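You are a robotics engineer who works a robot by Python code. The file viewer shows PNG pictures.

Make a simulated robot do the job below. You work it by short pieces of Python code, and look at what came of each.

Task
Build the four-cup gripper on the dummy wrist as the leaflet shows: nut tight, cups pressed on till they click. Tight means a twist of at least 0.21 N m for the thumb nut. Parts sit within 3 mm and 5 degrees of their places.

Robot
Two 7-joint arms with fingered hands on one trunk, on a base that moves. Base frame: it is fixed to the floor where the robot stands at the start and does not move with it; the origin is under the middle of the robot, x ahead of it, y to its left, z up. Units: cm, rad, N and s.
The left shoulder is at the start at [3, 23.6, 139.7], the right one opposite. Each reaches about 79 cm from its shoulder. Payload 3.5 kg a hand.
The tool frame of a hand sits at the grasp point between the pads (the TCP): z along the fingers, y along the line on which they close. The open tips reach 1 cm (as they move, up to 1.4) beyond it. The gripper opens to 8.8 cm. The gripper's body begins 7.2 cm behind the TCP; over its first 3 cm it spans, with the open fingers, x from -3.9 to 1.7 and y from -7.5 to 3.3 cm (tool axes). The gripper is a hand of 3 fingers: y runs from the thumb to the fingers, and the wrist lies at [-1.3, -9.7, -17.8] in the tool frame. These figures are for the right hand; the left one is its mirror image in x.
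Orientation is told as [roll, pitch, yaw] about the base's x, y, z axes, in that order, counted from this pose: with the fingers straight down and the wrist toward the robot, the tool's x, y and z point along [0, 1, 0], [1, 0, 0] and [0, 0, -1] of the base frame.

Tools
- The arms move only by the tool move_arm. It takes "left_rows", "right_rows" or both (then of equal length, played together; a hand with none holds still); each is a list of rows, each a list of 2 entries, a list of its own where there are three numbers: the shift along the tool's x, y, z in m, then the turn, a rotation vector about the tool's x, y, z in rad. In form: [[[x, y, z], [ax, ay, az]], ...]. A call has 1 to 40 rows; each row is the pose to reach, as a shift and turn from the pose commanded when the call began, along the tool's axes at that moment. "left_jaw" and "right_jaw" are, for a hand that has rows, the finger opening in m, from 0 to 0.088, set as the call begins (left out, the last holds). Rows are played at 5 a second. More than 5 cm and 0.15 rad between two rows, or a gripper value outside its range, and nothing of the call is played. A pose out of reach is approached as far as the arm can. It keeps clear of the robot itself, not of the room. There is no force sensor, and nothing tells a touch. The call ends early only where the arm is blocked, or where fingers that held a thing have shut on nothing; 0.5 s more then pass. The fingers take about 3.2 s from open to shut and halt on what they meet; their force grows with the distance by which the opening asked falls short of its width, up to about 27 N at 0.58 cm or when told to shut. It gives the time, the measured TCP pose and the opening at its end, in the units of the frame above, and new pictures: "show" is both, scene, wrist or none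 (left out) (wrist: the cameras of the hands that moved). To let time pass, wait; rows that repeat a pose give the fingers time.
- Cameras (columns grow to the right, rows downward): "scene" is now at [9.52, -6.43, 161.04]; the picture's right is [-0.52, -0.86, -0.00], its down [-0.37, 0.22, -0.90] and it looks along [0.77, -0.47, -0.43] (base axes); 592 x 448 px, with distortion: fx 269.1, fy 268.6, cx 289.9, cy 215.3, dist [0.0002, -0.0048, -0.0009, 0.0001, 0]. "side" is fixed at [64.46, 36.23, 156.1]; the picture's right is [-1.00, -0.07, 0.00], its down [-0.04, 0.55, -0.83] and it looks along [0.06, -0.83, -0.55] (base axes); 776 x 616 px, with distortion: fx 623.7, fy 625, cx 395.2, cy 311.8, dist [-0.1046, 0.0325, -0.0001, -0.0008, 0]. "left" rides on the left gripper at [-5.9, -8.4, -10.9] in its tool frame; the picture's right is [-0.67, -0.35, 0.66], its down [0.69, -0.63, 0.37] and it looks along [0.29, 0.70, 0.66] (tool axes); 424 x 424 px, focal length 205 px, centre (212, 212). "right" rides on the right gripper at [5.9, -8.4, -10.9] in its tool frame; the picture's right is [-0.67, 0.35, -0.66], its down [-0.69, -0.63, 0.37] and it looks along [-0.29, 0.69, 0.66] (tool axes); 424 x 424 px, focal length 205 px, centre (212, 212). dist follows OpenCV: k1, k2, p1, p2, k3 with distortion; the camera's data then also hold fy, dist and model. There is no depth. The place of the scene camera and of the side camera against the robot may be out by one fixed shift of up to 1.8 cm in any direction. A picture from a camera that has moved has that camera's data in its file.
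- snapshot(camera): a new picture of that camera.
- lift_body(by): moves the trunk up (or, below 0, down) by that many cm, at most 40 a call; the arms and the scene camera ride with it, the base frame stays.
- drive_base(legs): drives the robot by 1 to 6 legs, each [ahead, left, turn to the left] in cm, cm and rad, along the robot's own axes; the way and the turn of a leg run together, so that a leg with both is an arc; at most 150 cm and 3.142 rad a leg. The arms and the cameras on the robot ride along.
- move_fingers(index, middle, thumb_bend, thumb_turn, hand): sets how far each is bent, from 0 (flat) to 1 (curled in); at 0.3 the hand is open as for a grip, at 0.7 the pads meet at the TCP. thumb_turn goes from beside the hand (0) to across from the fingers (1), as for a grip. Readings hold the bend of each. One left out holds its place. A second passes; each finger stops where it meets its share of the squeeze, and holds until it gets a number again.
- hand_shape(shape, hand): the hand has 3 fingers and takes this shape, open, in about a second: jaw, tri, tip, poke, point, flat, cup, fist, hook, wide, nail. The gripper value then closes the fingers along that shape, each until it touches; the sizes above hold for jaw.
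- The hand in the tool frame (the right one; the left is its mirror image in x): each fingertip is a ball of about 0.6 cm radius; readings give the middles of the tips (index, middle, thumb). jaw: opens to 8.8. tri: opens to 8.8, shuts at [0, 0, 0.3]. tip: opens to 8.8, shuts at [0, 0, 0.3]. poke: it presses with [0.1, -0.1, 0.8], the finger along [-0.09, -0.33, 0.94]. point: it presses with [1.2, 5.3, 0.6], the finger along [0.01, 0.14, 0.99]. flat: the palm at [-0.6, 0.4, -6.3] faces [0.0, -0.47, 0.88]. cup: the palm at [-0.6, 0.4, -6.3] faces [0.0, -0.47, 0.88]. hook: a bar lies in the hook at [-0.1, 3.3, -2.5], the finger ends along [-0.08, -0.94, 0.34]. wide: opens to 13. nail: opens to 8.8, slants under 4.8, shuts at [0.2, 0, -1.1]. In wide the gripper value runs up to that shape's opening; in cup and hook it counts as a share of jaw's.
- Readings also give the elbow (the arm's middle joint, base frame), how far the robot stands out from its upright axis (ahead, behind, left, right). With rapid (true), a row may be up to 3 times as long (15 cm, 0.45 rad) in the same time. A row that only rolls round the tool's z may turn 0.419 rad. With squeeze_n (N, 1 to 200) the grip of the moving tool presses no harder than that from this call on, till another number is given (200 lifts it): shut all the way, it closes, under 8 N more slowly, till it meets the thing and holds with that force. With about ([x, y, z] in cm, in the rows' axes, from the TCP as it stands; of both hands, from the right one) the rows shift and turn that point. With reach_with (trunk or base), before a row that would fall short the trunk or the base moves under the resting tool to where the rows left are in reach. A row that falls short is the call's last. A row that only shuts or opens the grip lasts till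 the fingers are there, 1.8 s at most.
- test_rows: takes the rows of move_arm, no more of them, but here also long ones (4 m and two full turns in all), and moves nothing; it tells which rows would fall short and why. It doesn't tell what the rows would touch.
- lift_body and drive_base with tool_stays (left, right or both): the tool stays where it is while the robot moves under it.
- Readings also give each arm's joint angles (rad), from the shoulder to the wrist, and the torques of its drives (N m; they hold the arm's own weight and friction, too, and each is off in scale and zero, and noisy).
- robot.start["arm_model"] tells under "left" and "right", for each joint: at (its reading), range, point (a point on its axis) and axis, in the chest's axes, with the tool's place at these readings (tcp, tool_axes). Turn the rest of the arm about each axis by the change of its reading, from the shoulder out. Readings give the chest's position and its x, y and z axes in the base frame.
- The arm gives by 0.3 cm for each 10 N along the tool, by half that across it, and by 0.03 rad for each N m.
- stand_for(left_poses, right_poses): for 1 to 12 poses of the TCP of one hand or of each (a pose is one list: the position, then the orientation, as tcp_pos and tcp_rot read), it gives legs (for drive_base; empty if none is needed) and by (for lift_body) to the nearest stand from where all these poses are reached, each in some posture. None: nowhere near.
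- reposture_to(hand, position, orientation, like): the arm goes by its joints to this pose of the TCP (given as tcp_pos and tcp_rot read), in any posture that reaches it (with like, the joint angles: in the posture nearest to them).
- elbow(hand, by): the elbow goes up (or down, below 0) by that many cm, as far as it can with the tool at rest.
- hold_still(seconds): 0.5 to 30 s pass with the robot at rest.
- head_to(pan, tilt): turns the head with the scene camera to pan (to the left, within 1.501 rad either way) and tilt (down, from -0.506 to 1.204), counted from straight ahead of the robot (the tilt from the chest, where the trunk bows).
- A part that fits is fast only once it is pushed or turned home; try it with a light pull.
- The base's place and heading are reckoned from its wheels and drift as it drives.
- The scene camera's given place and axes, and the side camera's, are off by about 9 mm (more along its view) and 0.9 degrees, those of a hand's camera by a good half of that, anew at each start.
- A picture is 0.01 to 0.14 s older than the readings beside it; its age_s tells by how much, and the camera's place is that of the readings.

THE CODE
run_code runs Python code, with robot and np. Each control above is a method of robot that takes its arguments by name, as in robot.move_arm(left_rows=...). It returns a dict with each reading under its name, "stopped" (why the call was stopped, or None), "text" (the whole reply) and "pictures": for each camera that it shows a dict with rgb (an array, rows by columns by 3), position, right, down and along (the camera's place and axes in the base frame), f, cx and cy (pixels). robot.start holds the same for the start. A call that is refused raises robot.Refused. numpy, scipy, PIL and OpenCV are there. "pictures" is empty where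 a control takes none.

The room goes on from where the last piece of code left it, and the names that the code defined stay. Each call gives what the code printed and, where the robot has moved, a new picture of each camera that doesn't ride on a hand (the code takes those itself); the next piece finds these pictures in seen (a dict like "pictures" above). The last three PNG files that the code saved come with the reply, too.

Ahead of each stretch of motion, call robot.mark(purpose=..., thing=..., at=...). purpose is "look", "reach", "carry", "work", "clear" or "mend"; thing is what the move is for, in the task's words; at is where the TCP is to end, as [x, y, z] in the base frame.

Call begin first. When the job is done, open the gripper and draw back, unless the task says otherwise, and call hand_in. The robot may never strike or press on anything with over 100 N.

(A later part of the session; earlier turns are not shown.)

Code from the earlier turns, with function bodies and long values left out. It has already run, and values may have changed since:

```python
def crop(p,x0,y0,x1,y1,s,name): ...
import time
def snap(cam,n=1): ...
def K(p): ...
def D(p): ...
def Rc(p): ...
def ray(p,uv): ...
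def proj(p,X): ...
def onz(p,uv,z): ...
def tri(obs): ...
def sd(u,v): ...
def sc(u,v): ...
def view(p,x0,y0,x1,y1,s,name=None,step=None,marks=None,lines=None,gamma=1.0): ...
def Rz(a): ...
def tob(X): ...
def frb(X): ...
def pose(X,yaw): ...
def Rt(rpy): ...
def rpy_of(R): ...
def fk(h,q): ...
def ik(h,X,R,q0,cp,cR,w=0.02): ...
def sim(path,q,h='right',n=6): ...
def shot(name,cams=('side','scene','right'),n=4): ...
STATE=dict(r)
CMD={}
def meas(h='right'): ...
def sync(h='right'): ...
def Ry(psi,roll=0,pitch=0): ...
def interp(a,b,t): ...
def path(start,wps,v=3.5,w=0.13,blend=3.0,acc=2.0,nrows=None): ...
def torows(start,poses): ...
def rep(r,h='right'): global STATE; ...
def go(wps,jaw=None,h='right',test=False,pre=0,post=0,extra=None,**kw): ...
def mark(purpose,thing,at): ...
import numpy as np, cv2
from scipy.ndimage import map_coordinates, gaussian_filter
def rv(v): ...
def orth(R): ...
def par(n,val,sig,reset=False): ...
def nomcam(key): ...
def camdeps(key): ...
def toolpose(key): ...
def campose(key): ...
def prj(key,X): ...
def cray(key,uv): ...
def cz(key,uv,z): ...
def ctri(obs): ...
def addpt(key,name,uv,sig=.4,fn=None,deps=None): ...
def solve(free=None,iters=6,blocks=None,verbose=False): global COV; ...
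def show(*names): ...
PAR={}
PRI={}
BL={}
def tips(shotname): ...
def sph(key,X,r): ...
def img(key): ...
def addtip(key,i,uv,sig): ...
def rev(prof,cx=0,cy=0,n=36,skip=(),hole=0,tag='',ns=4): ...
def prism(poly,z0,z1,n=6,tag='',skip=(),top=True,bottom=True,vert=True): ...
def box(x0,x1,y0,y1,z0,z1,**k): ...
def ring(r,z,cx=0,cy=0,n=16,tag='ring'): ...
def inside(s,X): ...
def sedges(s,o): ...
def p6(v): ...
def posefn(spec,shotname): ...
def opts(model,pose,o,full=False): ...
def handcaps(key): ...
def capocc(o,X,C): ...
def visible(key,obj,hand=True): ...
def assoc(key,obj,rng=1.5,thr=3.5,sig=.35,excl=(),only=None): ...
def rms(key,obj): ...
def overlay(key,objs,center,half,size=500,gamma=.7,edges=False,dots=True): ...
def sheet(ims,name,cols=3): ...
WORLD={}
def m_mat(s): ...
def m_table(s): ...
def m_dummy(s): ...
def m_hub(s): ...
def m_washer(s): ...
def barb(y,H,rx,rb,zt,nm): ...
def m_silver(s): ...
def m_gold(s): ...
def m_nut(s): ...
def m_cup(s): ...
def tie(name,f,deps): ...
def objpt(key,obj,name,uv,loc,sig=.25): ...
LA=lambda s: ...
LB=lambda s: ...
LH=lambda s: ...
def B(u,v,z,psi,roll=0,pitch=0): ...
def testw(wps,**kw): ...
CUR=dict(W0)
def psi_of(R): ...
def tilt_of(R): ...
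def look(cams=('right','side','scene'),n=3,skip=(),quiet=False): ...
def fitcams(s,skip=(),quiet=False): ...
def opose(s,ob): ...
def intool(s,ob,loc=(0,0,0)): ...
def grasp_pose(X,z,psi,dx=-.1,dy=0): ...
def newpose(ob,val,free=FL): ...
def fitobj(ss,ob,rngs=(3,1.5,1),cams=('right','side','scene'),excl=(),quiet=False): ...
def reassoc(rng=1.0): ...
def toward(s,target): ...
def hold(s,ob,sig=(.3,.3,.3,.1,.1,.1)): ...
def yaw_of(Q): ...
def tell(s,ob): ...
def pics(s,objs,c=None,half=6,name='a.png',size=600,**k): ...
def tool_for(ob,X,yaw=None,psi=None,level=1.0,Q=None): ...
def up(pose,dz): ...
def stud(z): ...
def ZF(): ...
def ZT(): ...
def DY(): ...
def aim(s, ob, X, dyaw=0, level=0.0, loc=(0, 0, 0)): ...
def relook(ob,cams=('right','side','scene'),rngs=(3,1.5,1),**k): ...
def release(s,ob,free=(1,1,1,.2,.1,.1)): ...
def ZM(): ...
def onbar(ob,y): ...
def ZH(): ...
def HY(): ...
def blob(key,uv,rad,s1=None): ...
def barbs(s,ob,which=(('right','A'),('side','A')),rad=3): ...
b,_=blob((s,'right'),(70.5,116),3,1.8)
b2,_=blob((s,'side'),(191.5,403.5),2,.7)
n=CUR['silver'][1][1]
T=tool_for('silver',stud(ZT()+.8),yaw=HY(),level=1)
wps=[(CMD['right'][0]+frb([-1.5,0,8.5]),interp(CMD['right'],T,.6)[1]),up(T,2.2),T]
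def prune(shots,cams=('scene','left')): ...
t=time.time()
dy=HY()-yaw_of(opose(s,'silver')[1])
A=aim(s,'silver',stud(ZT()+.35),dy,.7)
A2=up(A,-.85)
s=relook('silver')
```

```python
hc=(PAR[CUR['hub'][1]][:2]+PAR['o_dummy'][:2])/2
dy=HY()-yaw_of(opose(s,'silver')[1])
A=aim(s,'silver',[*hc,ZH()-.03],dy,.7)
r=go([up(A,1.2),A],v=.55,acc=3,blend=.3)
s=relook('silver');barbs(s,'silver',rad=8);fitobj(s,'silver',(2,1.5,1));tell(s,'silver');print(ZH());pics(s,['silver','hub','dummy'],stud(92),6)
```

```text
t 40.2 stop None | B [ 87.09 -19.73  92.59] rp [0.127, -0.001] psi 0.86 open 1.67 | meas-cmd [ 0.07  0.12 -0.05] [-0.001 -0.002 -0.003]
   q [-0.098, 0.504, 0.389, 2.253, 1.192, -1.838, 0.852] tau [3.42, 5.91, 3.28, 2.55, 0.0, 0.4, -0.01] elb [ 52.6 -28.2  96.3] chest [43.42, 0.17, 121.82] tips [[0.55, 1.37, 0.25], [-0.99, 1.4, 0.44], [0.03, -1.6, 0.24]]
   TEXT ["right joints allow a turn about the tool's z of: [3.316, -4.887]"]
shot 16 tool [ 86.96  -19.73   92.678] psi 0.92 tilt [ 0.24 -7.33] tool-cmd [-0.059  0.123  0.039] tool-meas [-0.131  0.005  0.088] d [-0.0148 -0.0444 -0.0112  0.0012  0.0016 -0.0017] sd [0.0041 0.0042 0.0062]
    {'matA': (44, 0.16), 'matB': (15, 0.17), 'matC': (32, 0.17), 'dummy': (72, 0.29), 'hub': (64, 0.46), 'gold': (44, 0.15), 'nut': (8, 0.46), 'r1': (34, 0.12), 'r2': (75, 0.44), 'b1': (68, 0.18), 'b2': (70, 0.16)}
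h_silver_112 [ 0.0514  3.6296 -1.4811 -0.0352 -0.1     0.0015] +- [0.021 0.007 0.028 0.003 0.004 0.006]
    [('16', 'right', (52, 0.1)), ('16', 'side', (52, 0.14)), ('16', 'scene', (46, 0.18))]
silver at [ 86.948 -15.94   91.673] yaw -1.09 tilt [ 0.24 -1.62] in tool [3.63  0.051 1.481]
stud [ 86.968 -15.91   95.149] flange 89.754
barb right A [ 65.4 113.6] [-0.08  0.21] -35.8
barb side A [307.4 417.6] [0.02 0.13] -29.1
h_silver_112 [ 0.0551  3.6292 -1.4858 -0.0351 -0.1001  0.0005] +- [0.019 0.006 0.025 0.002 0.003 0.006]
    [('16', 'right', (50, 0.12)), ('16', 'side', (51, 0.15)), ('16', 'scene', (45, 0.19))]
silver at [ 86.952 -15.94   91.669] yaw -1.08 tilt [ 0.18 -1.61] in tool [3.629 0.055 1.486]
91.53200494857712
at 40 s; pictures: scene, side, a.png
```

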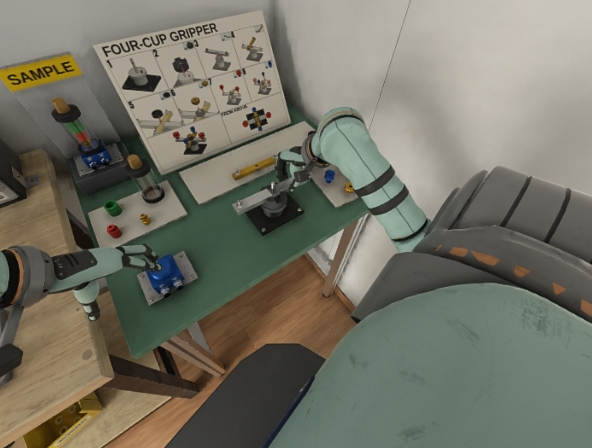

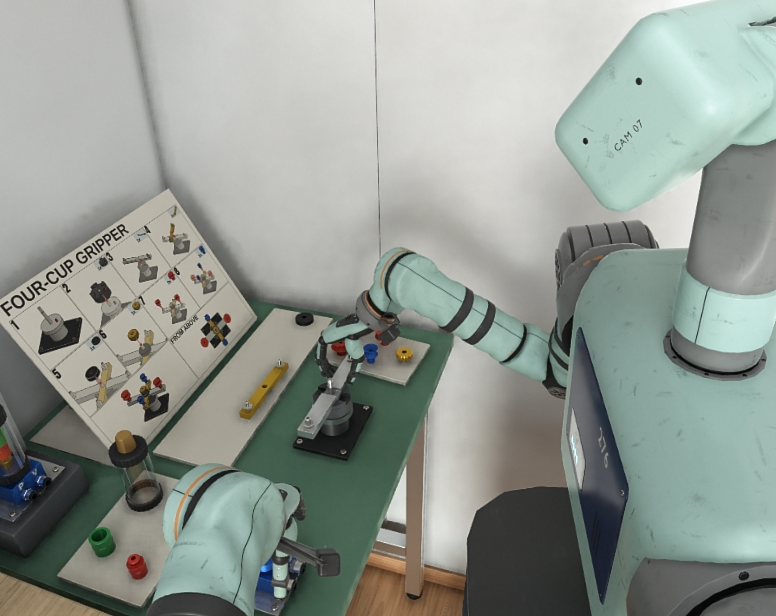

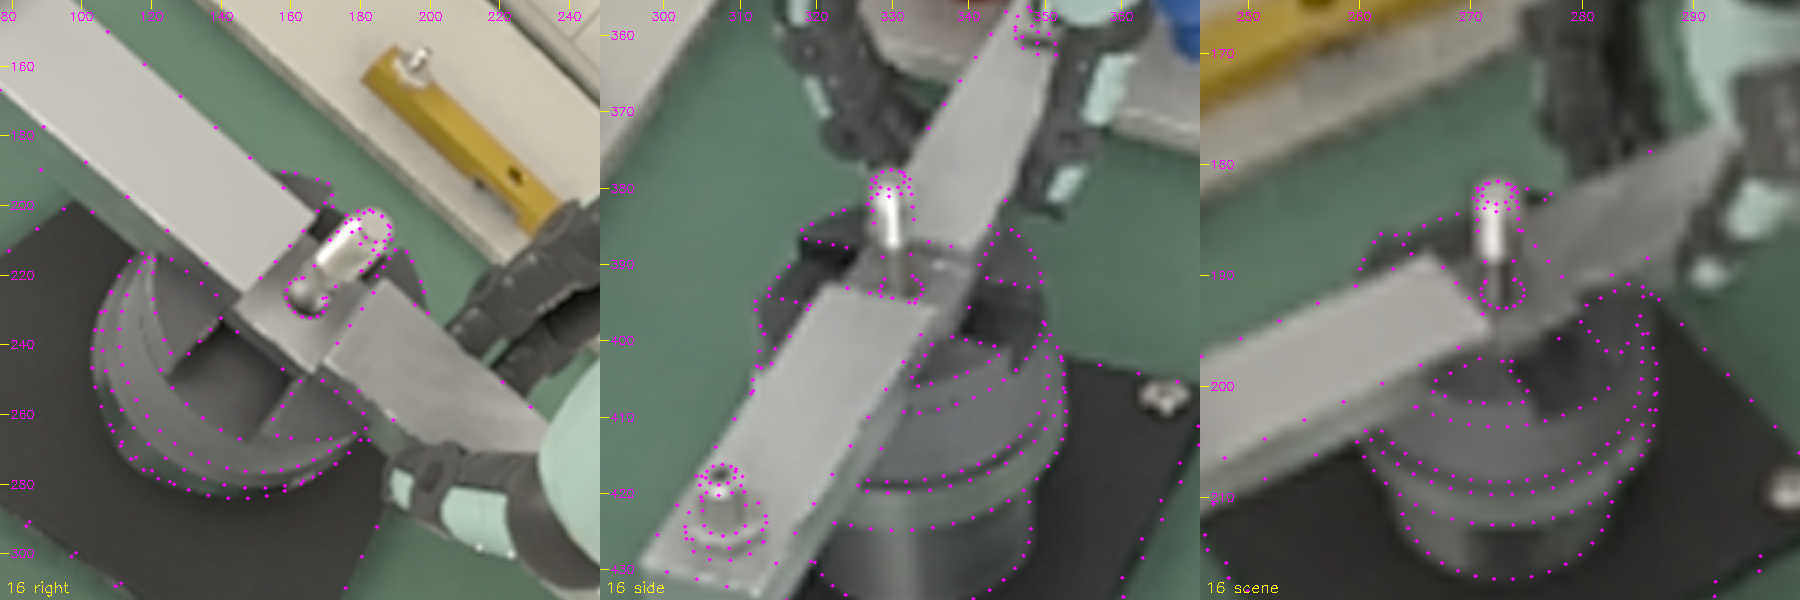

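```python
mark('clear','silver bar',up(CMD['right'],5)[0])
r=go([],jaw=3.6,pre=1);release(s,'silver')
X,ps=onbar('gold',-3.7);g=grasp_pose(X,ZM()+1.1,ps,dx=0,dy=0)
mark('reach','gold bar',g[0])
wps=[up(CMD['right'],5),(g[0]+[0,0,10],g[1]),up(g,3)]
if r['right_opening']>3.2 and 'every row' in go(wps,test=True,blend=[2,4,0],v=2.8):
    r=go(wps,blend=[2,4,0],v=2.8)
    s=look(('right','side','scene','left'),skip=('matT','silver'));fitobj(s,'silver',cams=('side','scene','left'));barbs(s,'silver',(('side','A'),('side','B')));fitobj(s,'silver',cams=('side','scene','left'));tell(s,'silver');print(stud(ZH()));tell(s,'gold')
    sheet([overlay((s,c_),['silver','hub'],stud(92),10,600) for c_ in('side','scene','left')],'a.png');pics(s,['gold'],X,9,'b.png',500)
```

```text
t 41.6 stop None | B [ 86.91 -19.89  92.59] rp [0.129, 0.001] psi 0.86 open 3.51 | meas-cmd [-0.11 -0.04 -0.05] [ 0.002 -0.001 -0.003]
   q [-0.099, 0.503, 0.391, 2.251, 1.192, -1.834, 0.846] tau [2.68, 6.06, 2.94, 2.45, 0.07, 0.27, -0.05] elb [ 52.6 -28.2  96.3] chest [43.39, 0.13, 121.83] tips [[0.45, 2.29, 0.38], [-0.9, 2.42, 0.42], [0.03, -2.54, 0.32]]
   TEXT ["right joints allow a turn about the tool's z of: [3.316, -4.887]"]
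11 rows: every row is in reach
right fingertips at the last pose, as now bent (base frame): [[95.2, -46.4, 89.4], [95.0, -47.7, 89.3], [90.5, -45.6, 89.4]]
t 44.2 stop None | B [101.04 -23.56  89.73] rp [0.003, -0.003] psi -1.43 open 3.51 | meas-cmd [ 0.    0.1  -0.04] [ 0.002 -0.004  0.   ]
   q [0.257, 0.632, 0.23, 1.681, 0.958, -1.587, 0.663] tau [6.91, 7.73, 3.92, 3.24, -0.03, 0.3, -0.07] elb [ 64.2 -27.8  98.7] chest [43.55, -0.04, 121.94] tips [[0.45, 2.29, 0.38], [-0.9, 2.42, 0.42], [0.03, -2.54, 0.32]]
   TEXT ["right joints allow a turn about the tool's z of: [2.443, -2.094]"]
shot 17 tool [101.119 -23.624  89.769] psi -1.51 tilt [-0.08 -0.27] tool-cmd [0.079 0.034 0.001] tool-meas [ 0.076 -0.066  0.039] d [ 0.0399 -0.0631 -0.0256  0.0018  0.0012  0.0005] sd [0.0051 0.0095 0.0073]
    {'matA': (51, 0.15), 'matB': (11, 0.2), 'dummy': (4, 0.16), 'washer': (56, 0.19), 'gold': (56, 0.19)}
o_silver_113 [ 86.9352 -15.9165  91.5954  -0.0244   0.0016  -0.0073] +- [0.027 0.042 0.04  0.002 0.003 0.012]
    [('17', 'side', (68, 0.15)), ('17', 'scene', (67, 0.16)), ('17', 'left', (48, 0.28))]
barb side A [306.8 419.6] [-0.48  0.16] -31.9
barb side B [350.6 352.2] [ 0.   -0.02] -19.2
o_silver_113 [ 86.9363 -15.9109  91.5877  -0.026   -0.0002  -0.0018] +- [0.027 0.042 0.039 0.002 0.003 0.01 ]
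    [('17', 'side', (68, 0.17)), ('17', 'scene', (68, 0.18)), ('17', 'left', (48, 0.29))]
silver at [ 86.936 -15.911  91.588] yaw -1.49 tilt [-0.1   0.01] in tool [  7.346 -14.379  -1.803]
[ 86.968  -15.9102  91.532 ]
gold at [101.133 -19.959  85.679] yaw -1.44 tilt [0. 0.] in tool [ 3.645 -0.088  4.107]
at 44 s; pictures: scene, side, a.png, b.png
```

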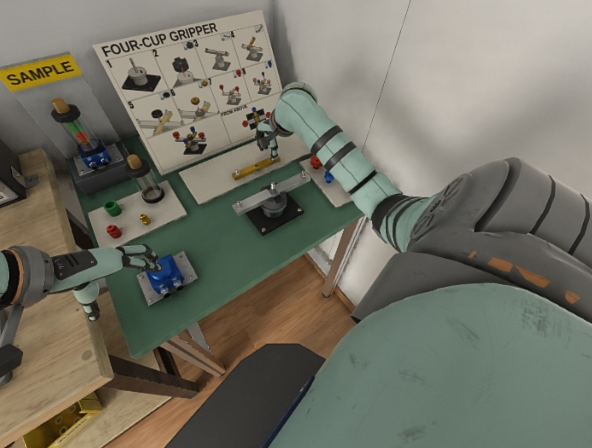

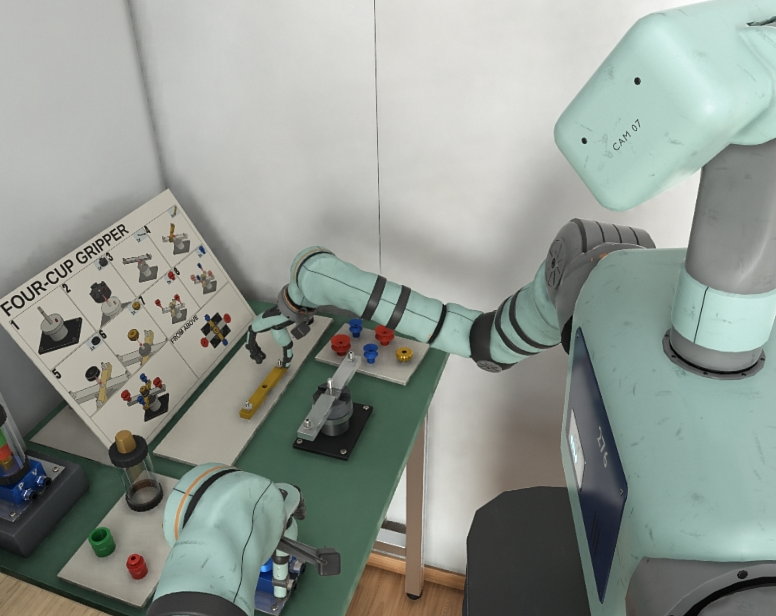

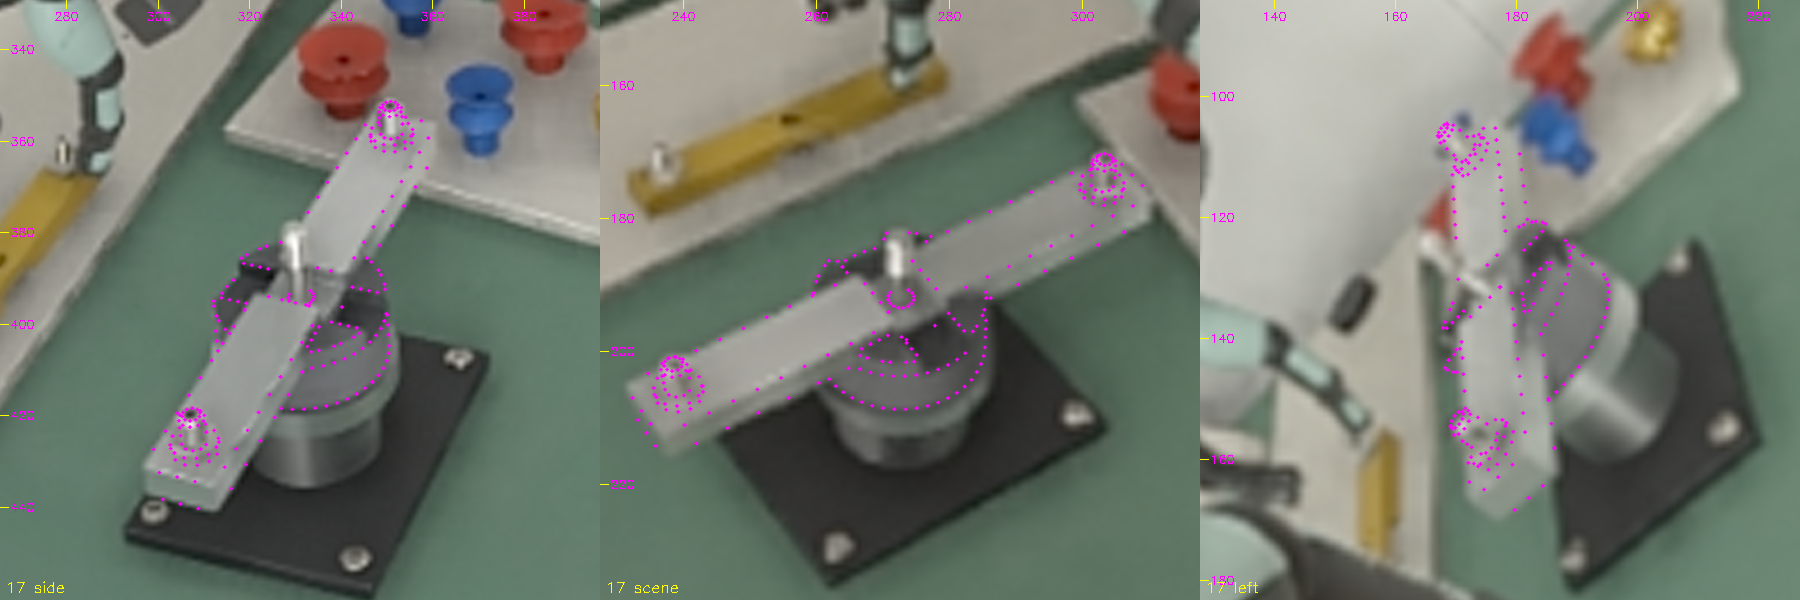

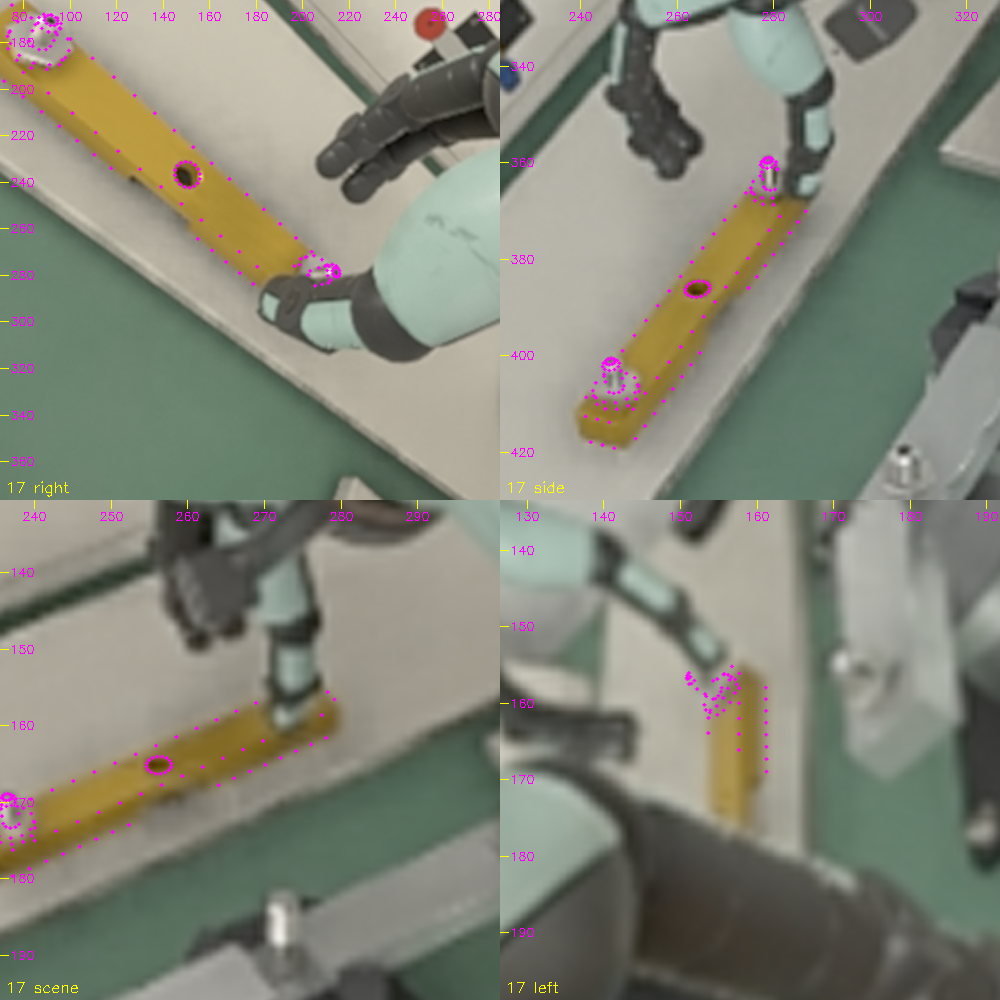

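```python
g=grasp_pose(X,ZM()+1.08,ps,dx=0,dy=-.03)
r=go([toward(s,g)],v=1.1)
s=look(skip=('matT',));tell(s,'gold');q_=rms((s,'right'),'gold')
if q_ and q_[0]>40 and q_[1]<.45:
    r=go([],jaw=0,pre=1,extra=dict(squeeze_n=22))
    s=relook('gold',skip=('gold',))
pics(s,['gold'],X,8)
```

```text
t 45.5 stop None | B [101.05 -23.59  86.72] rp [-0.005, -0.002] psi -1.55 open 3.54 | meas-cmd [ 0.06  0.1  -0.03] [-0.001 -0.003 -0.003]
   q [0.239, 0.609, 0.202, 1.623, 0.892, -1.485, 0.611] tau [5.98, 6.27, 2.28, 1.8, 0.13, -0.04, -0.1] elb [ 63.2 -27.3  98.1] chest [43.42, 0.11, 121.8] tips [[0.45, 2.29, 0.38], [-0.88, 2.39, 0.25], [0.03, -2.54, 0.32]]
   TEXT ["right joints allow a turn about the tool's z of: [2.443, -1.92]"]
shot 18 tool [101.068 -23.614  86.814] psi -1.50 tilt [0.13 0.21] tool-cmd [0.078 0.079 0.066] tool-meas [ 0.018 -0.026  0.094] d [-0.0229  0.1195  0.0158  0.0026  0.0009  0.0011] sd [0.0038 0.0075 0.0061]
    {'matA': (42, 0.22), 'matB': (7, 0.28), 'dummy': (4, 0.17), 'washer': (55, 0.18), 'gold': (57, 0.18)}
gold at [101.133 -19.959  85.679] yaw -1.44 tilt [0. 0.] in tool [ 3.659 -0.029  1.121]
t 47.6 stop None | B [100.93 -23.57  86.78] rp [-0.005, 0.004] psi -1.55 open 1.16 | meas-cmd [-0.06  0.12  0.03] [ 0.     0.003 -0.003]
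   q [0.239, 0.609, 0.202, 1.623, 0.895, -1.489, 0.613] tau [6.26, 7.39, 2.42, 2.16, 0.2, 0.11, -0.07] elb [ 63.2 -27.3  98.1] chest [43.39, 0.11, 121.8] tips [[0.02, 1.04, 0.29], [-0.99, 1.01, 0.24], [0.06, -1.42, 0.19]]
   TEXT ["right joints allow a turn about the tool's z of: [2.443, -1.92]"]
shot 19 tool [101.036 -23.668  86.718] psi -1.55 tilt [0.18 0.24] tool-cmd [ 0.046  0.025 -0.03 ] tool-meas [ 0.102 -0.093 -0.062] d [-0.0552 -0.0694 -0.1064  0.0008 -0.0013 -0.001 ] sd [0.0055 0.0297 0.0116]
    {'matA': (45, 0.12), 'matB': (8, 0.2), 'dummy': (3, 0.54), 'washer': (55, 0.15)}
h_gold_121 [ 0.0323  3.5609 -1.062   0.022   0.0086  0.0403] +- [0.053 0.03  0.062 0.007 0.008 0.016]
    [('19', 'right', (21, 0.33)), ('19', 'side', (40, 0.34)), ('19', 'scene', (33, 0.39))]
gold at [101.161 -20.113  85.641] yaw -0.28 tilt [ 2.47 -0.32] in tool [3.561 0.032 1.062]
stud [ 86.968 -15.91   95.149] flange 89.754
at 48 s; pictures: scene, side, a.png
```

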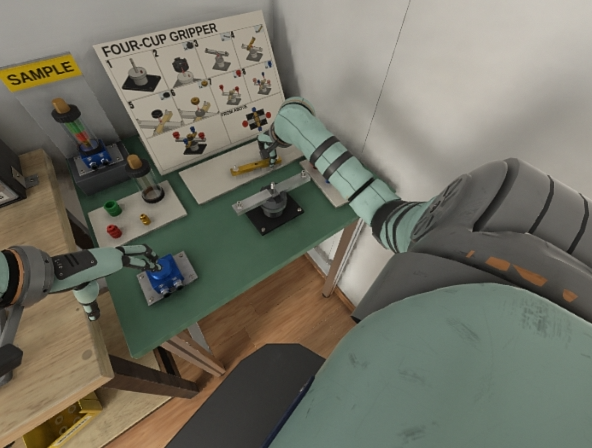

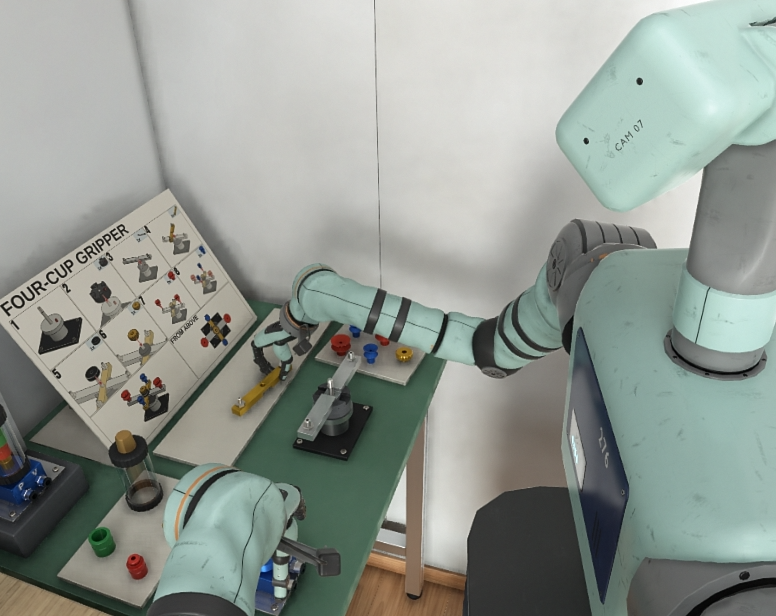

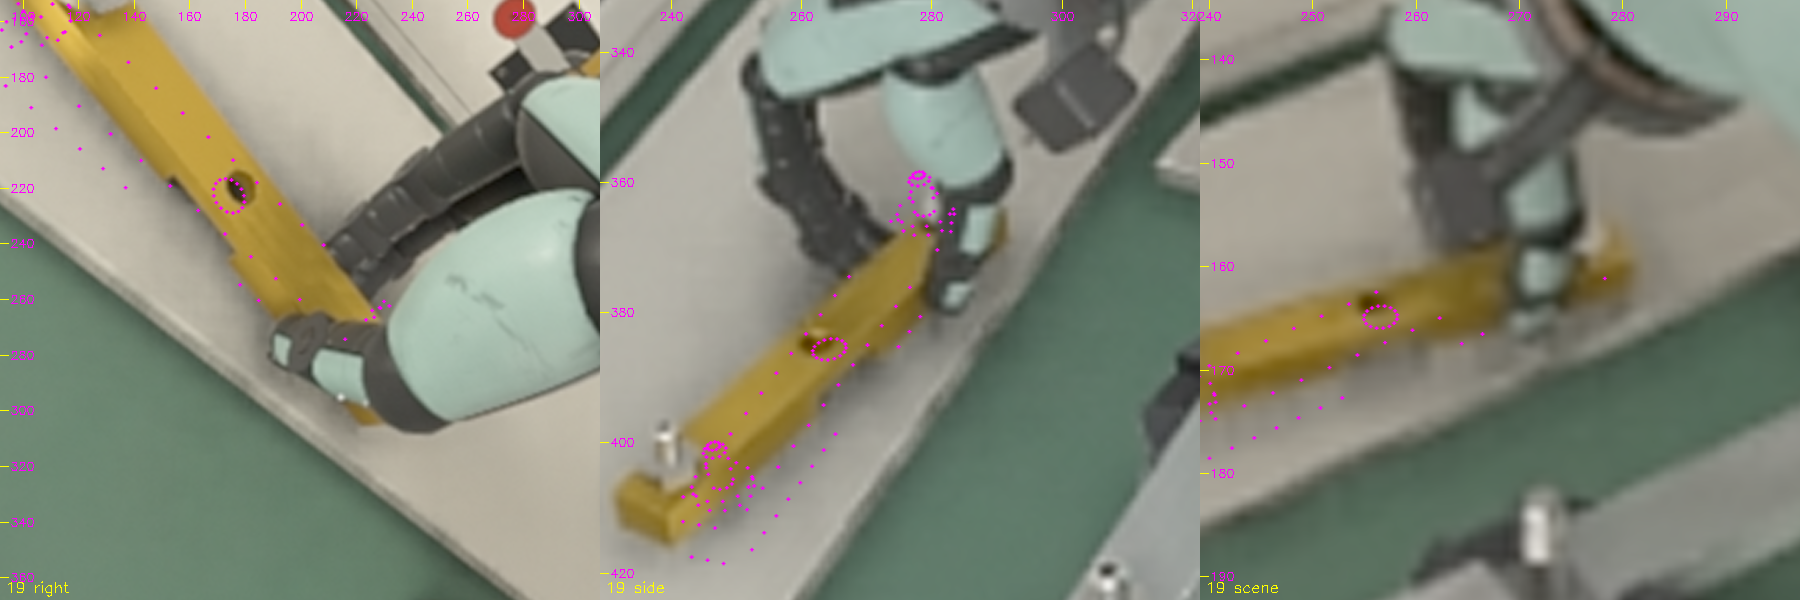

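```python
LC=lambda s:np.array([0,0,s[2]])
def initbar(s,ob,obs):
    for k in [k for k in BL if k[0][0]==s and (k[2]==ob or str(k[2]).startswith(ob+'.'))]: BL.pop(k)
    for c_,w,uv in obs:
        b,d=blob((s,c_),uv,4 if c_=='right' else 1.5,(1.6 if w!='C' else 3.5) if c_=='right' else .7);print(c_,w,b,round(float(d),1));objpt((s,c_),ob,w,b,{'A':LA,'B':LB,'C':LC}[w],.3 if w!='C' else .8)
    sp=WORLD[s][ob][1];solve(free=[sp[1] if isinstance(sp,tuple) else sp],blocks=lambda k:k[0][0]==s)
    for c_ in('right','side','scene'): BL.pop(((s,c_),'pt',ob+'.C'),None)
    fitobj(s,ob,(3,2,1));tell(s,ob)
initbar(s,'gold',[('right','C',(178,219.5)),('side','C',(262,384.5)),('side','A',(238.7,397.5)),('scene','C',(255.5,163.4))])
barbs(s,'gold');fitobj(s,'gold',(1.5,1));tell(s,'gold');pics(s,['gold'],None,8)
print(STATE['right_bend'])
```

```text
right C [177.6 219.6] -27.1
side C [261.  384.8] -16.7
side A [238.6 397.2] -13.6
scene C [255.4 163.4] -18.4
h_gold_121 [ 0.5748  3.4142 -1.142  -0.1795  0.0134  0.0084] +- [0.051 0.01  0.056 0.008 0.009 0.01 ]
    [('19', 'right', (42, 0.11)), ('19', 'side', (39, 0.14)), ('19', 'scene', (36, 0.18))]
gold at [101.699 -20.275  85.56 ] yaw -11.83 tilt [ 0.64 -0.55] in tool [3.414 0.575 1.142]
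barb right A [132.  134.8] [-0.78  0.03] -27.4
barb side A [238.6 397.2] [ 0.03 -0.41] -13.6
h_gold_121 [ 0.5568  3.4156 -1.1128 -0.1799  0.0075  0.005 ] +- [0.037 0.008 0.038 0.006 0.007 0.009]
    [('19', 'right', (40, 0.12)), ('19', 'side', (39, 0.13)), ('19', 'scene', (35, 0.2))]
gold at [101.681 -20.273  85.589] yaw -11.85 tilt [ 0.45 -0.2 ] in tool [3.416 0.557 1.113]
[0.66, 0.67, 0.62, 1.0]
at 48 s; pictures: a.png
```

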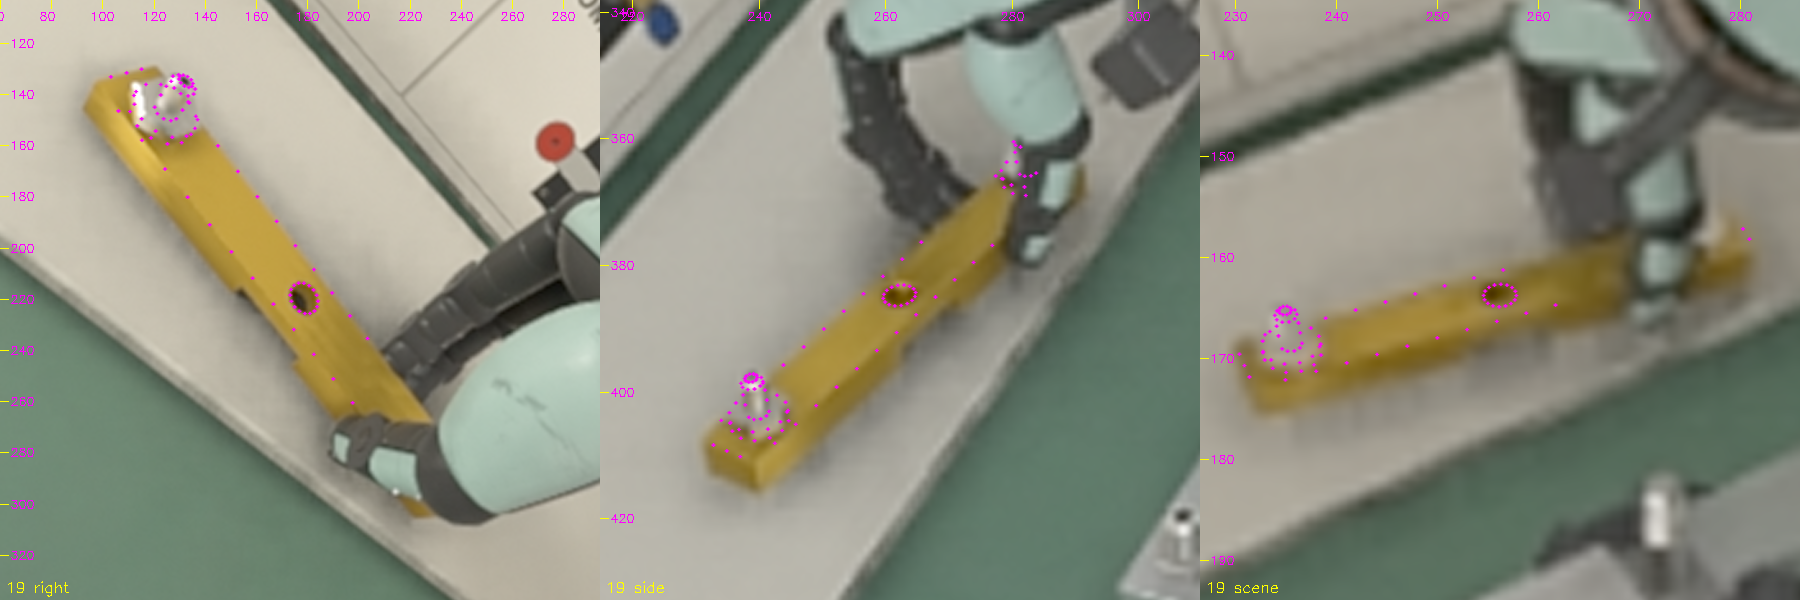

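```python
def SY(): return np.degrees(PAR[CUR['silver'][1]][3])
mark('carry','gold bar',tool_for('gold',stud(ZH()),yaw=SY()+90,level=0)[0])
r=go([up(CMD['right'],4)],v=1.2)
s=relook('gold',rngs=(4,3,1.5,1));barbs(s,'gold',rad=10);fitobj(s,'gold',(3,2,1));tell(s,'gold');pics(s,['gold'],None,9)
```

```text
t 49.1 stop None | B [101.02 -23.81  90.5 ] rp [-0.006, 0.003] psi -1.60 open 1.07 | meas-cmd [ 0.03 -0.12 -0.25] [-0.001  0.002 -0.004]
   q [0.267, 0.63, 0.244, 1.698, 0.97, -1.637, 0.677] tau [7.45, 9.16, 4.07, 3.29, 0.11, 0.33, -0.03] elb [ 64.1 -27.6  99.2] chest [43.47, 0.06, 121.8] tips [[0.28, 1.04, 0.24], [-0.89, 1.08, 0.29], [-0.27, -1.4, 0.15]]
   TEXT ["right joints allow a turn about the tool's z of: [2.443, -2.094]"]
shot 20 tool [100.994 -23.716  90.591] psi -1.57 tilt [0.31 0.25] tool-cmd [ 0.004 -0.024 -0.157] tool-meas [-0.027  0.095  0.091] d [-0.0167  0.0493 -0.0077  0.0008  0.0001  0.0006] sd [0.0068 0.0227 0.0107]
    {'matA': (53, 0.15), 'matB': (12, 0.15), 'dummy': (3, 0.19), 'washer': (55, 0.23), 'r1': (6, 0.38)}
h_gold_124 [ 0.4206  3.3135 -1.404  -0.211   0.0281  0.132 ] +- [0.064 0.042 0.075 0.019 0.018 0.019]
    [('20', 'right', (16, 0.54)), ('20', 'side', (29, 0.42)), ('20', 'scene', (30, 0.36))]
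gold at [101.498 -20.421  89.17 ] yaw -13.70 tilt [ 7.8  -1.57] in tool [3.314 0.421 1.404]
stud [ 86.968 -15.91   95.149] flange 89.754
barb right A [135.8 135. ] [-0.35 -3.45] -0.1
barb side A [234. 381.] [-0.3   1.33] -0.1
h_gold_124 [ 0.222   3.4595 -1.1669 -0.2442  0.0146  0.1527] +- [0.055 0.016 0.054 0.011 0.01  0.016]
    [('20', 'right', (13, 0.33)), ('20', 'side', (30, 0.42)), ('20', 'scene', (26, 0.39))]
gold at [101.305 -20.269  89.407] yaw -15.71 tilt [ 9.   -0.82] in tool [3.46  0.222 1.167]
at 49 s; pictures: scene, side, a.png
```

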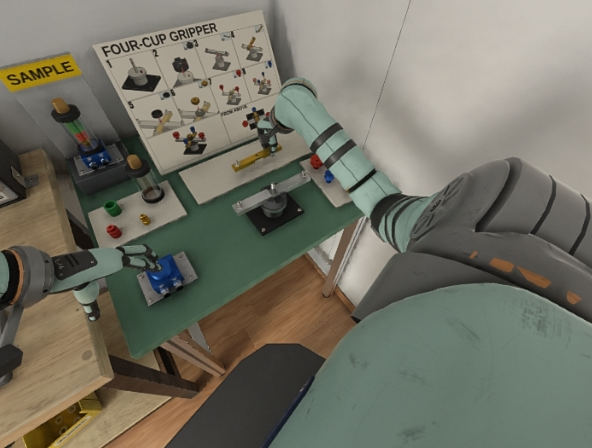

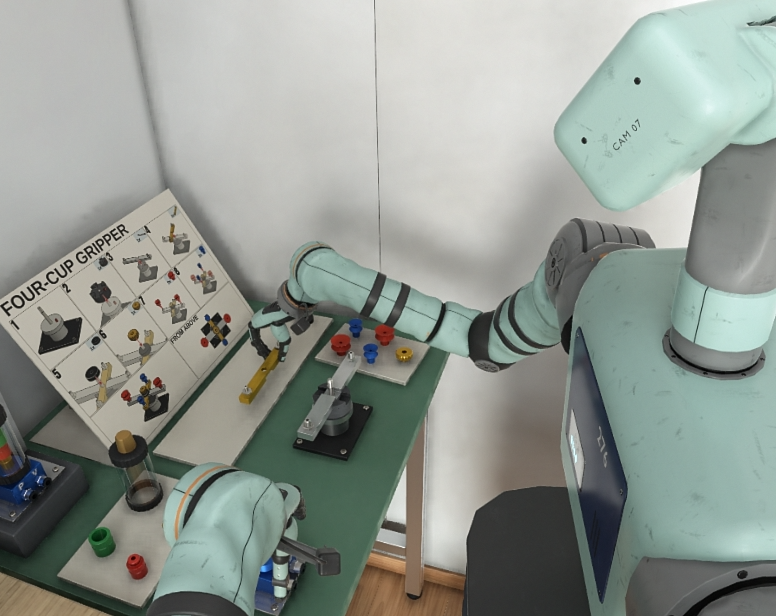

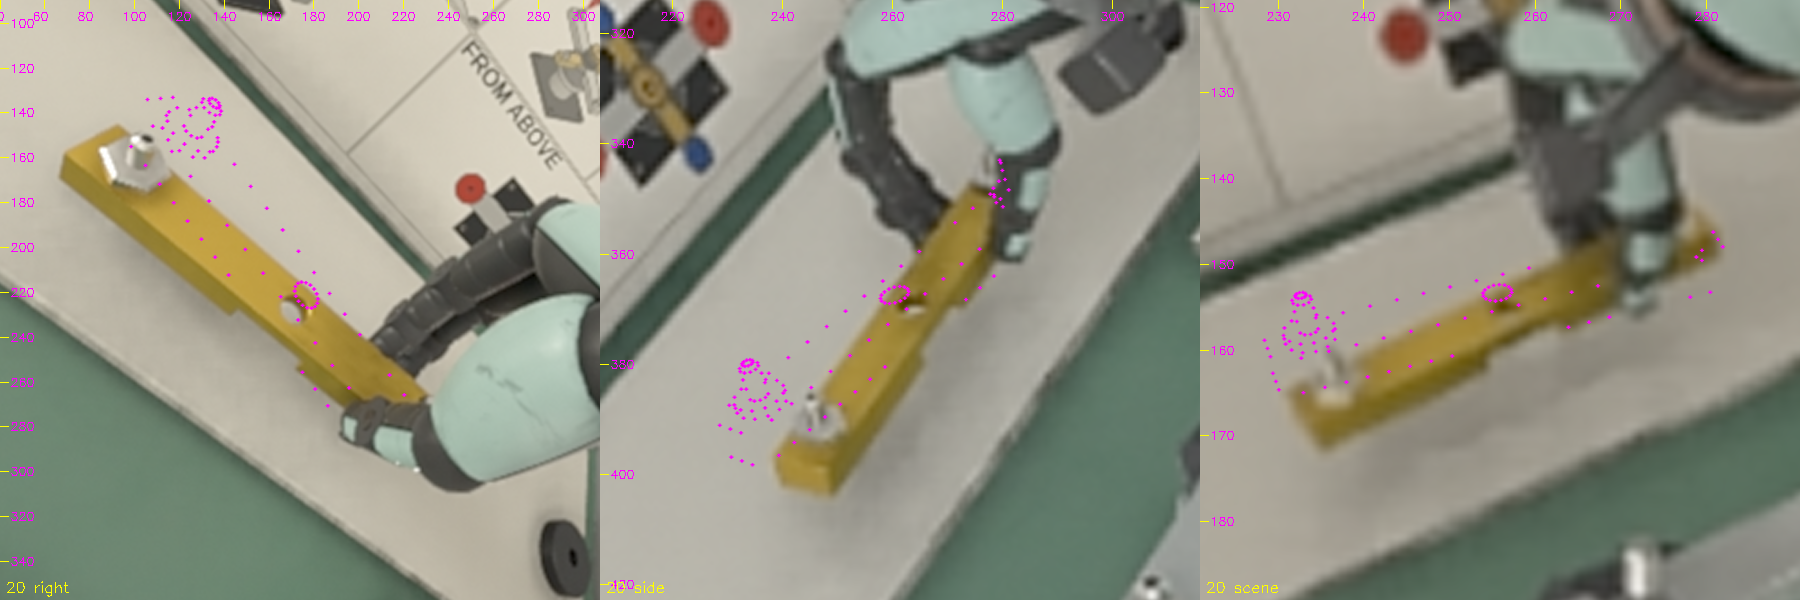

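```python
def initbar(s,ob,obs):
    for k in [k for k in BL if k[0][0]==s and (k[2]==ob or str(k[2]).startswith(ob+'.'))]: BL.pop(k)
    for c_,w,uv in obs:
        b=uv if w=='C' else blob((s,c_),uv,4 if c_=='right' else 1.2,1.6 if c_=='right' else .7)[0]
        objpt((s,c_),ob,w,b,{'A':LA,'B':LB,'C':LC}[w],.3 if w!='C' else .8)
    sp=WORLD[s][ob][1];n=sp[1] if isinstance(sp,tuple) else sp;PAR[n][:]=PRI[n][0];solve(free=[n],blocks=lambda k:k[0][0]==s)
    for c_ in('right','side','scene'): BL.pop(((s,c_),'pt',ob+'.C'),None)
    fitobj(s,ob,(3,2,1.5,1));tell(s,ob)
initbar(s,'gold',[('right','C',(170.5,228)),('right','A',(105.3,152)),('side','C',(263.3,369.5)),('side','A',(245,386)),('scene','C',(256,155))])
pics(s,['gold'],None,8)
```

```text
h_gold_124 [-0.0603  3.3357 -1.446  -0.003  -0.0669 -0.0094] +- [0.022 0.007 0.028 0.004 0.006 0.007]
    [('20', 'right', (53, 0.17)), ('20', 'side', (52, 0.32)), ('20', 'scene', (50, 0.18))]
gold at [101.018 -20.386  89.13 ] yaw -1.72 tilt [-0.13  4.1 ] in tool [ 3.336 -0.06   1.446]
at 49 s; pictures: a.png
```

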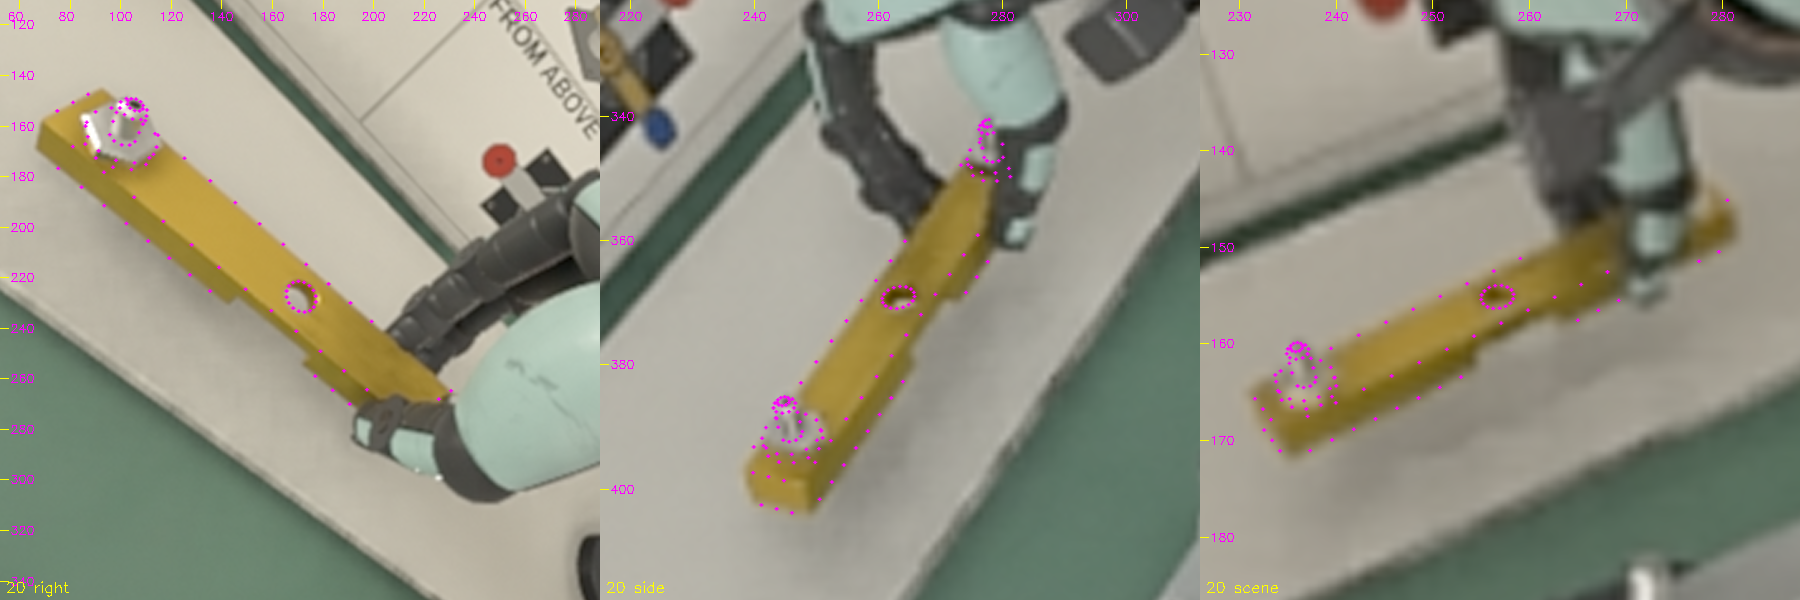

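```python
T=tool_for('gold',stud(ZT()+.6),yaw=SY()+90,level=1)
wps=[(CMD['right'][0]+frb([-.5,0,9]),interp(CMD['right'],T,.2)[1]),(T[0]+frb([.5,0,2]),T[1]),T]
if 'every row' in go(wps,test=True,blend=[4,1.5,0],acc=3,v=2.6):
    r=go(wps,blend=[4,1.5,0],acc=3,v=2.6)
    s=relook('gold',('right','side','scene','left'));pics(s,['gold','silver','hub'],stud(94),9,size=750)
```

```text
16 rows: every row is in reach
right fingertips at the last pose, as now bent (base frame): [[84.4, -35.2, 96.5], [85.4, -35.4, 96.5], [84.2, -37.7, 96.6]]
t 52.8 stop None | B [ 90.32 -15.85  96.94] rp [0.064, 0.009] psi 88.58 open 0.92 | meas-cmd [-0.07  0.07 -0.03] [-0.    -0.003 -0.002]
   q [0.332, 0.88, 0.14, 1.703, 2.3, -2.196, -0.206] tau [8.17, 10.03, 4.78, 1.8, 0.47, 0.35, 0.0] elb [ 66.6 -32.2 104.3] chest [43.41, 0.01, 122.01] tips [[0.92, 1.11, 0.29], [-1.02, 1.03, 0.33], [0.13, -1.44, 0.19]]
   TEXT ["right joints allow a turn about the tool's z of: [2.094, -0.873]"]
shot 21 tool [ 90.403 -15.943  96.908] psi 88.59 tilt [3.75 0.46] tool-cmd [ 0.01  -0.027 -0.06 ] tool-meas [ 0.08  -0.096 -0.032] d [-0.19    0.1006  0.0895  0.0005  0.0003  0.0005] sd [0.0075 0.0123 0.0194]
    {'matA': (18, 0.08), 'matC': (13, 0.15), 'dummy': (40, 0.32), 'hub': (29, 0.35), 'silver': (38, 0.66)}
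h_gold_128 [-0.0285  3.5334 -1.4746 -0.0217 -0.0517 -0.0475] +- [0.019 0.01  0.014 0.003 0.003 0.015]
    [('21', 'right', (19, 0.29)), ('21', 'side', (30, 0.41)), ('21', 'scene', (42, 0.37)), ('21', 'left', (30, 0.37))]
gold at [ 86.781 -15.895  95.668] yaw 87.24 tilt [ 0.72 -2.19] in tool [ 3.533 -0.029  1.475]
stud [ 86.968 -15.91   95.149] flange 89.754
at 53 s; pictures: scene, side, a.png
```

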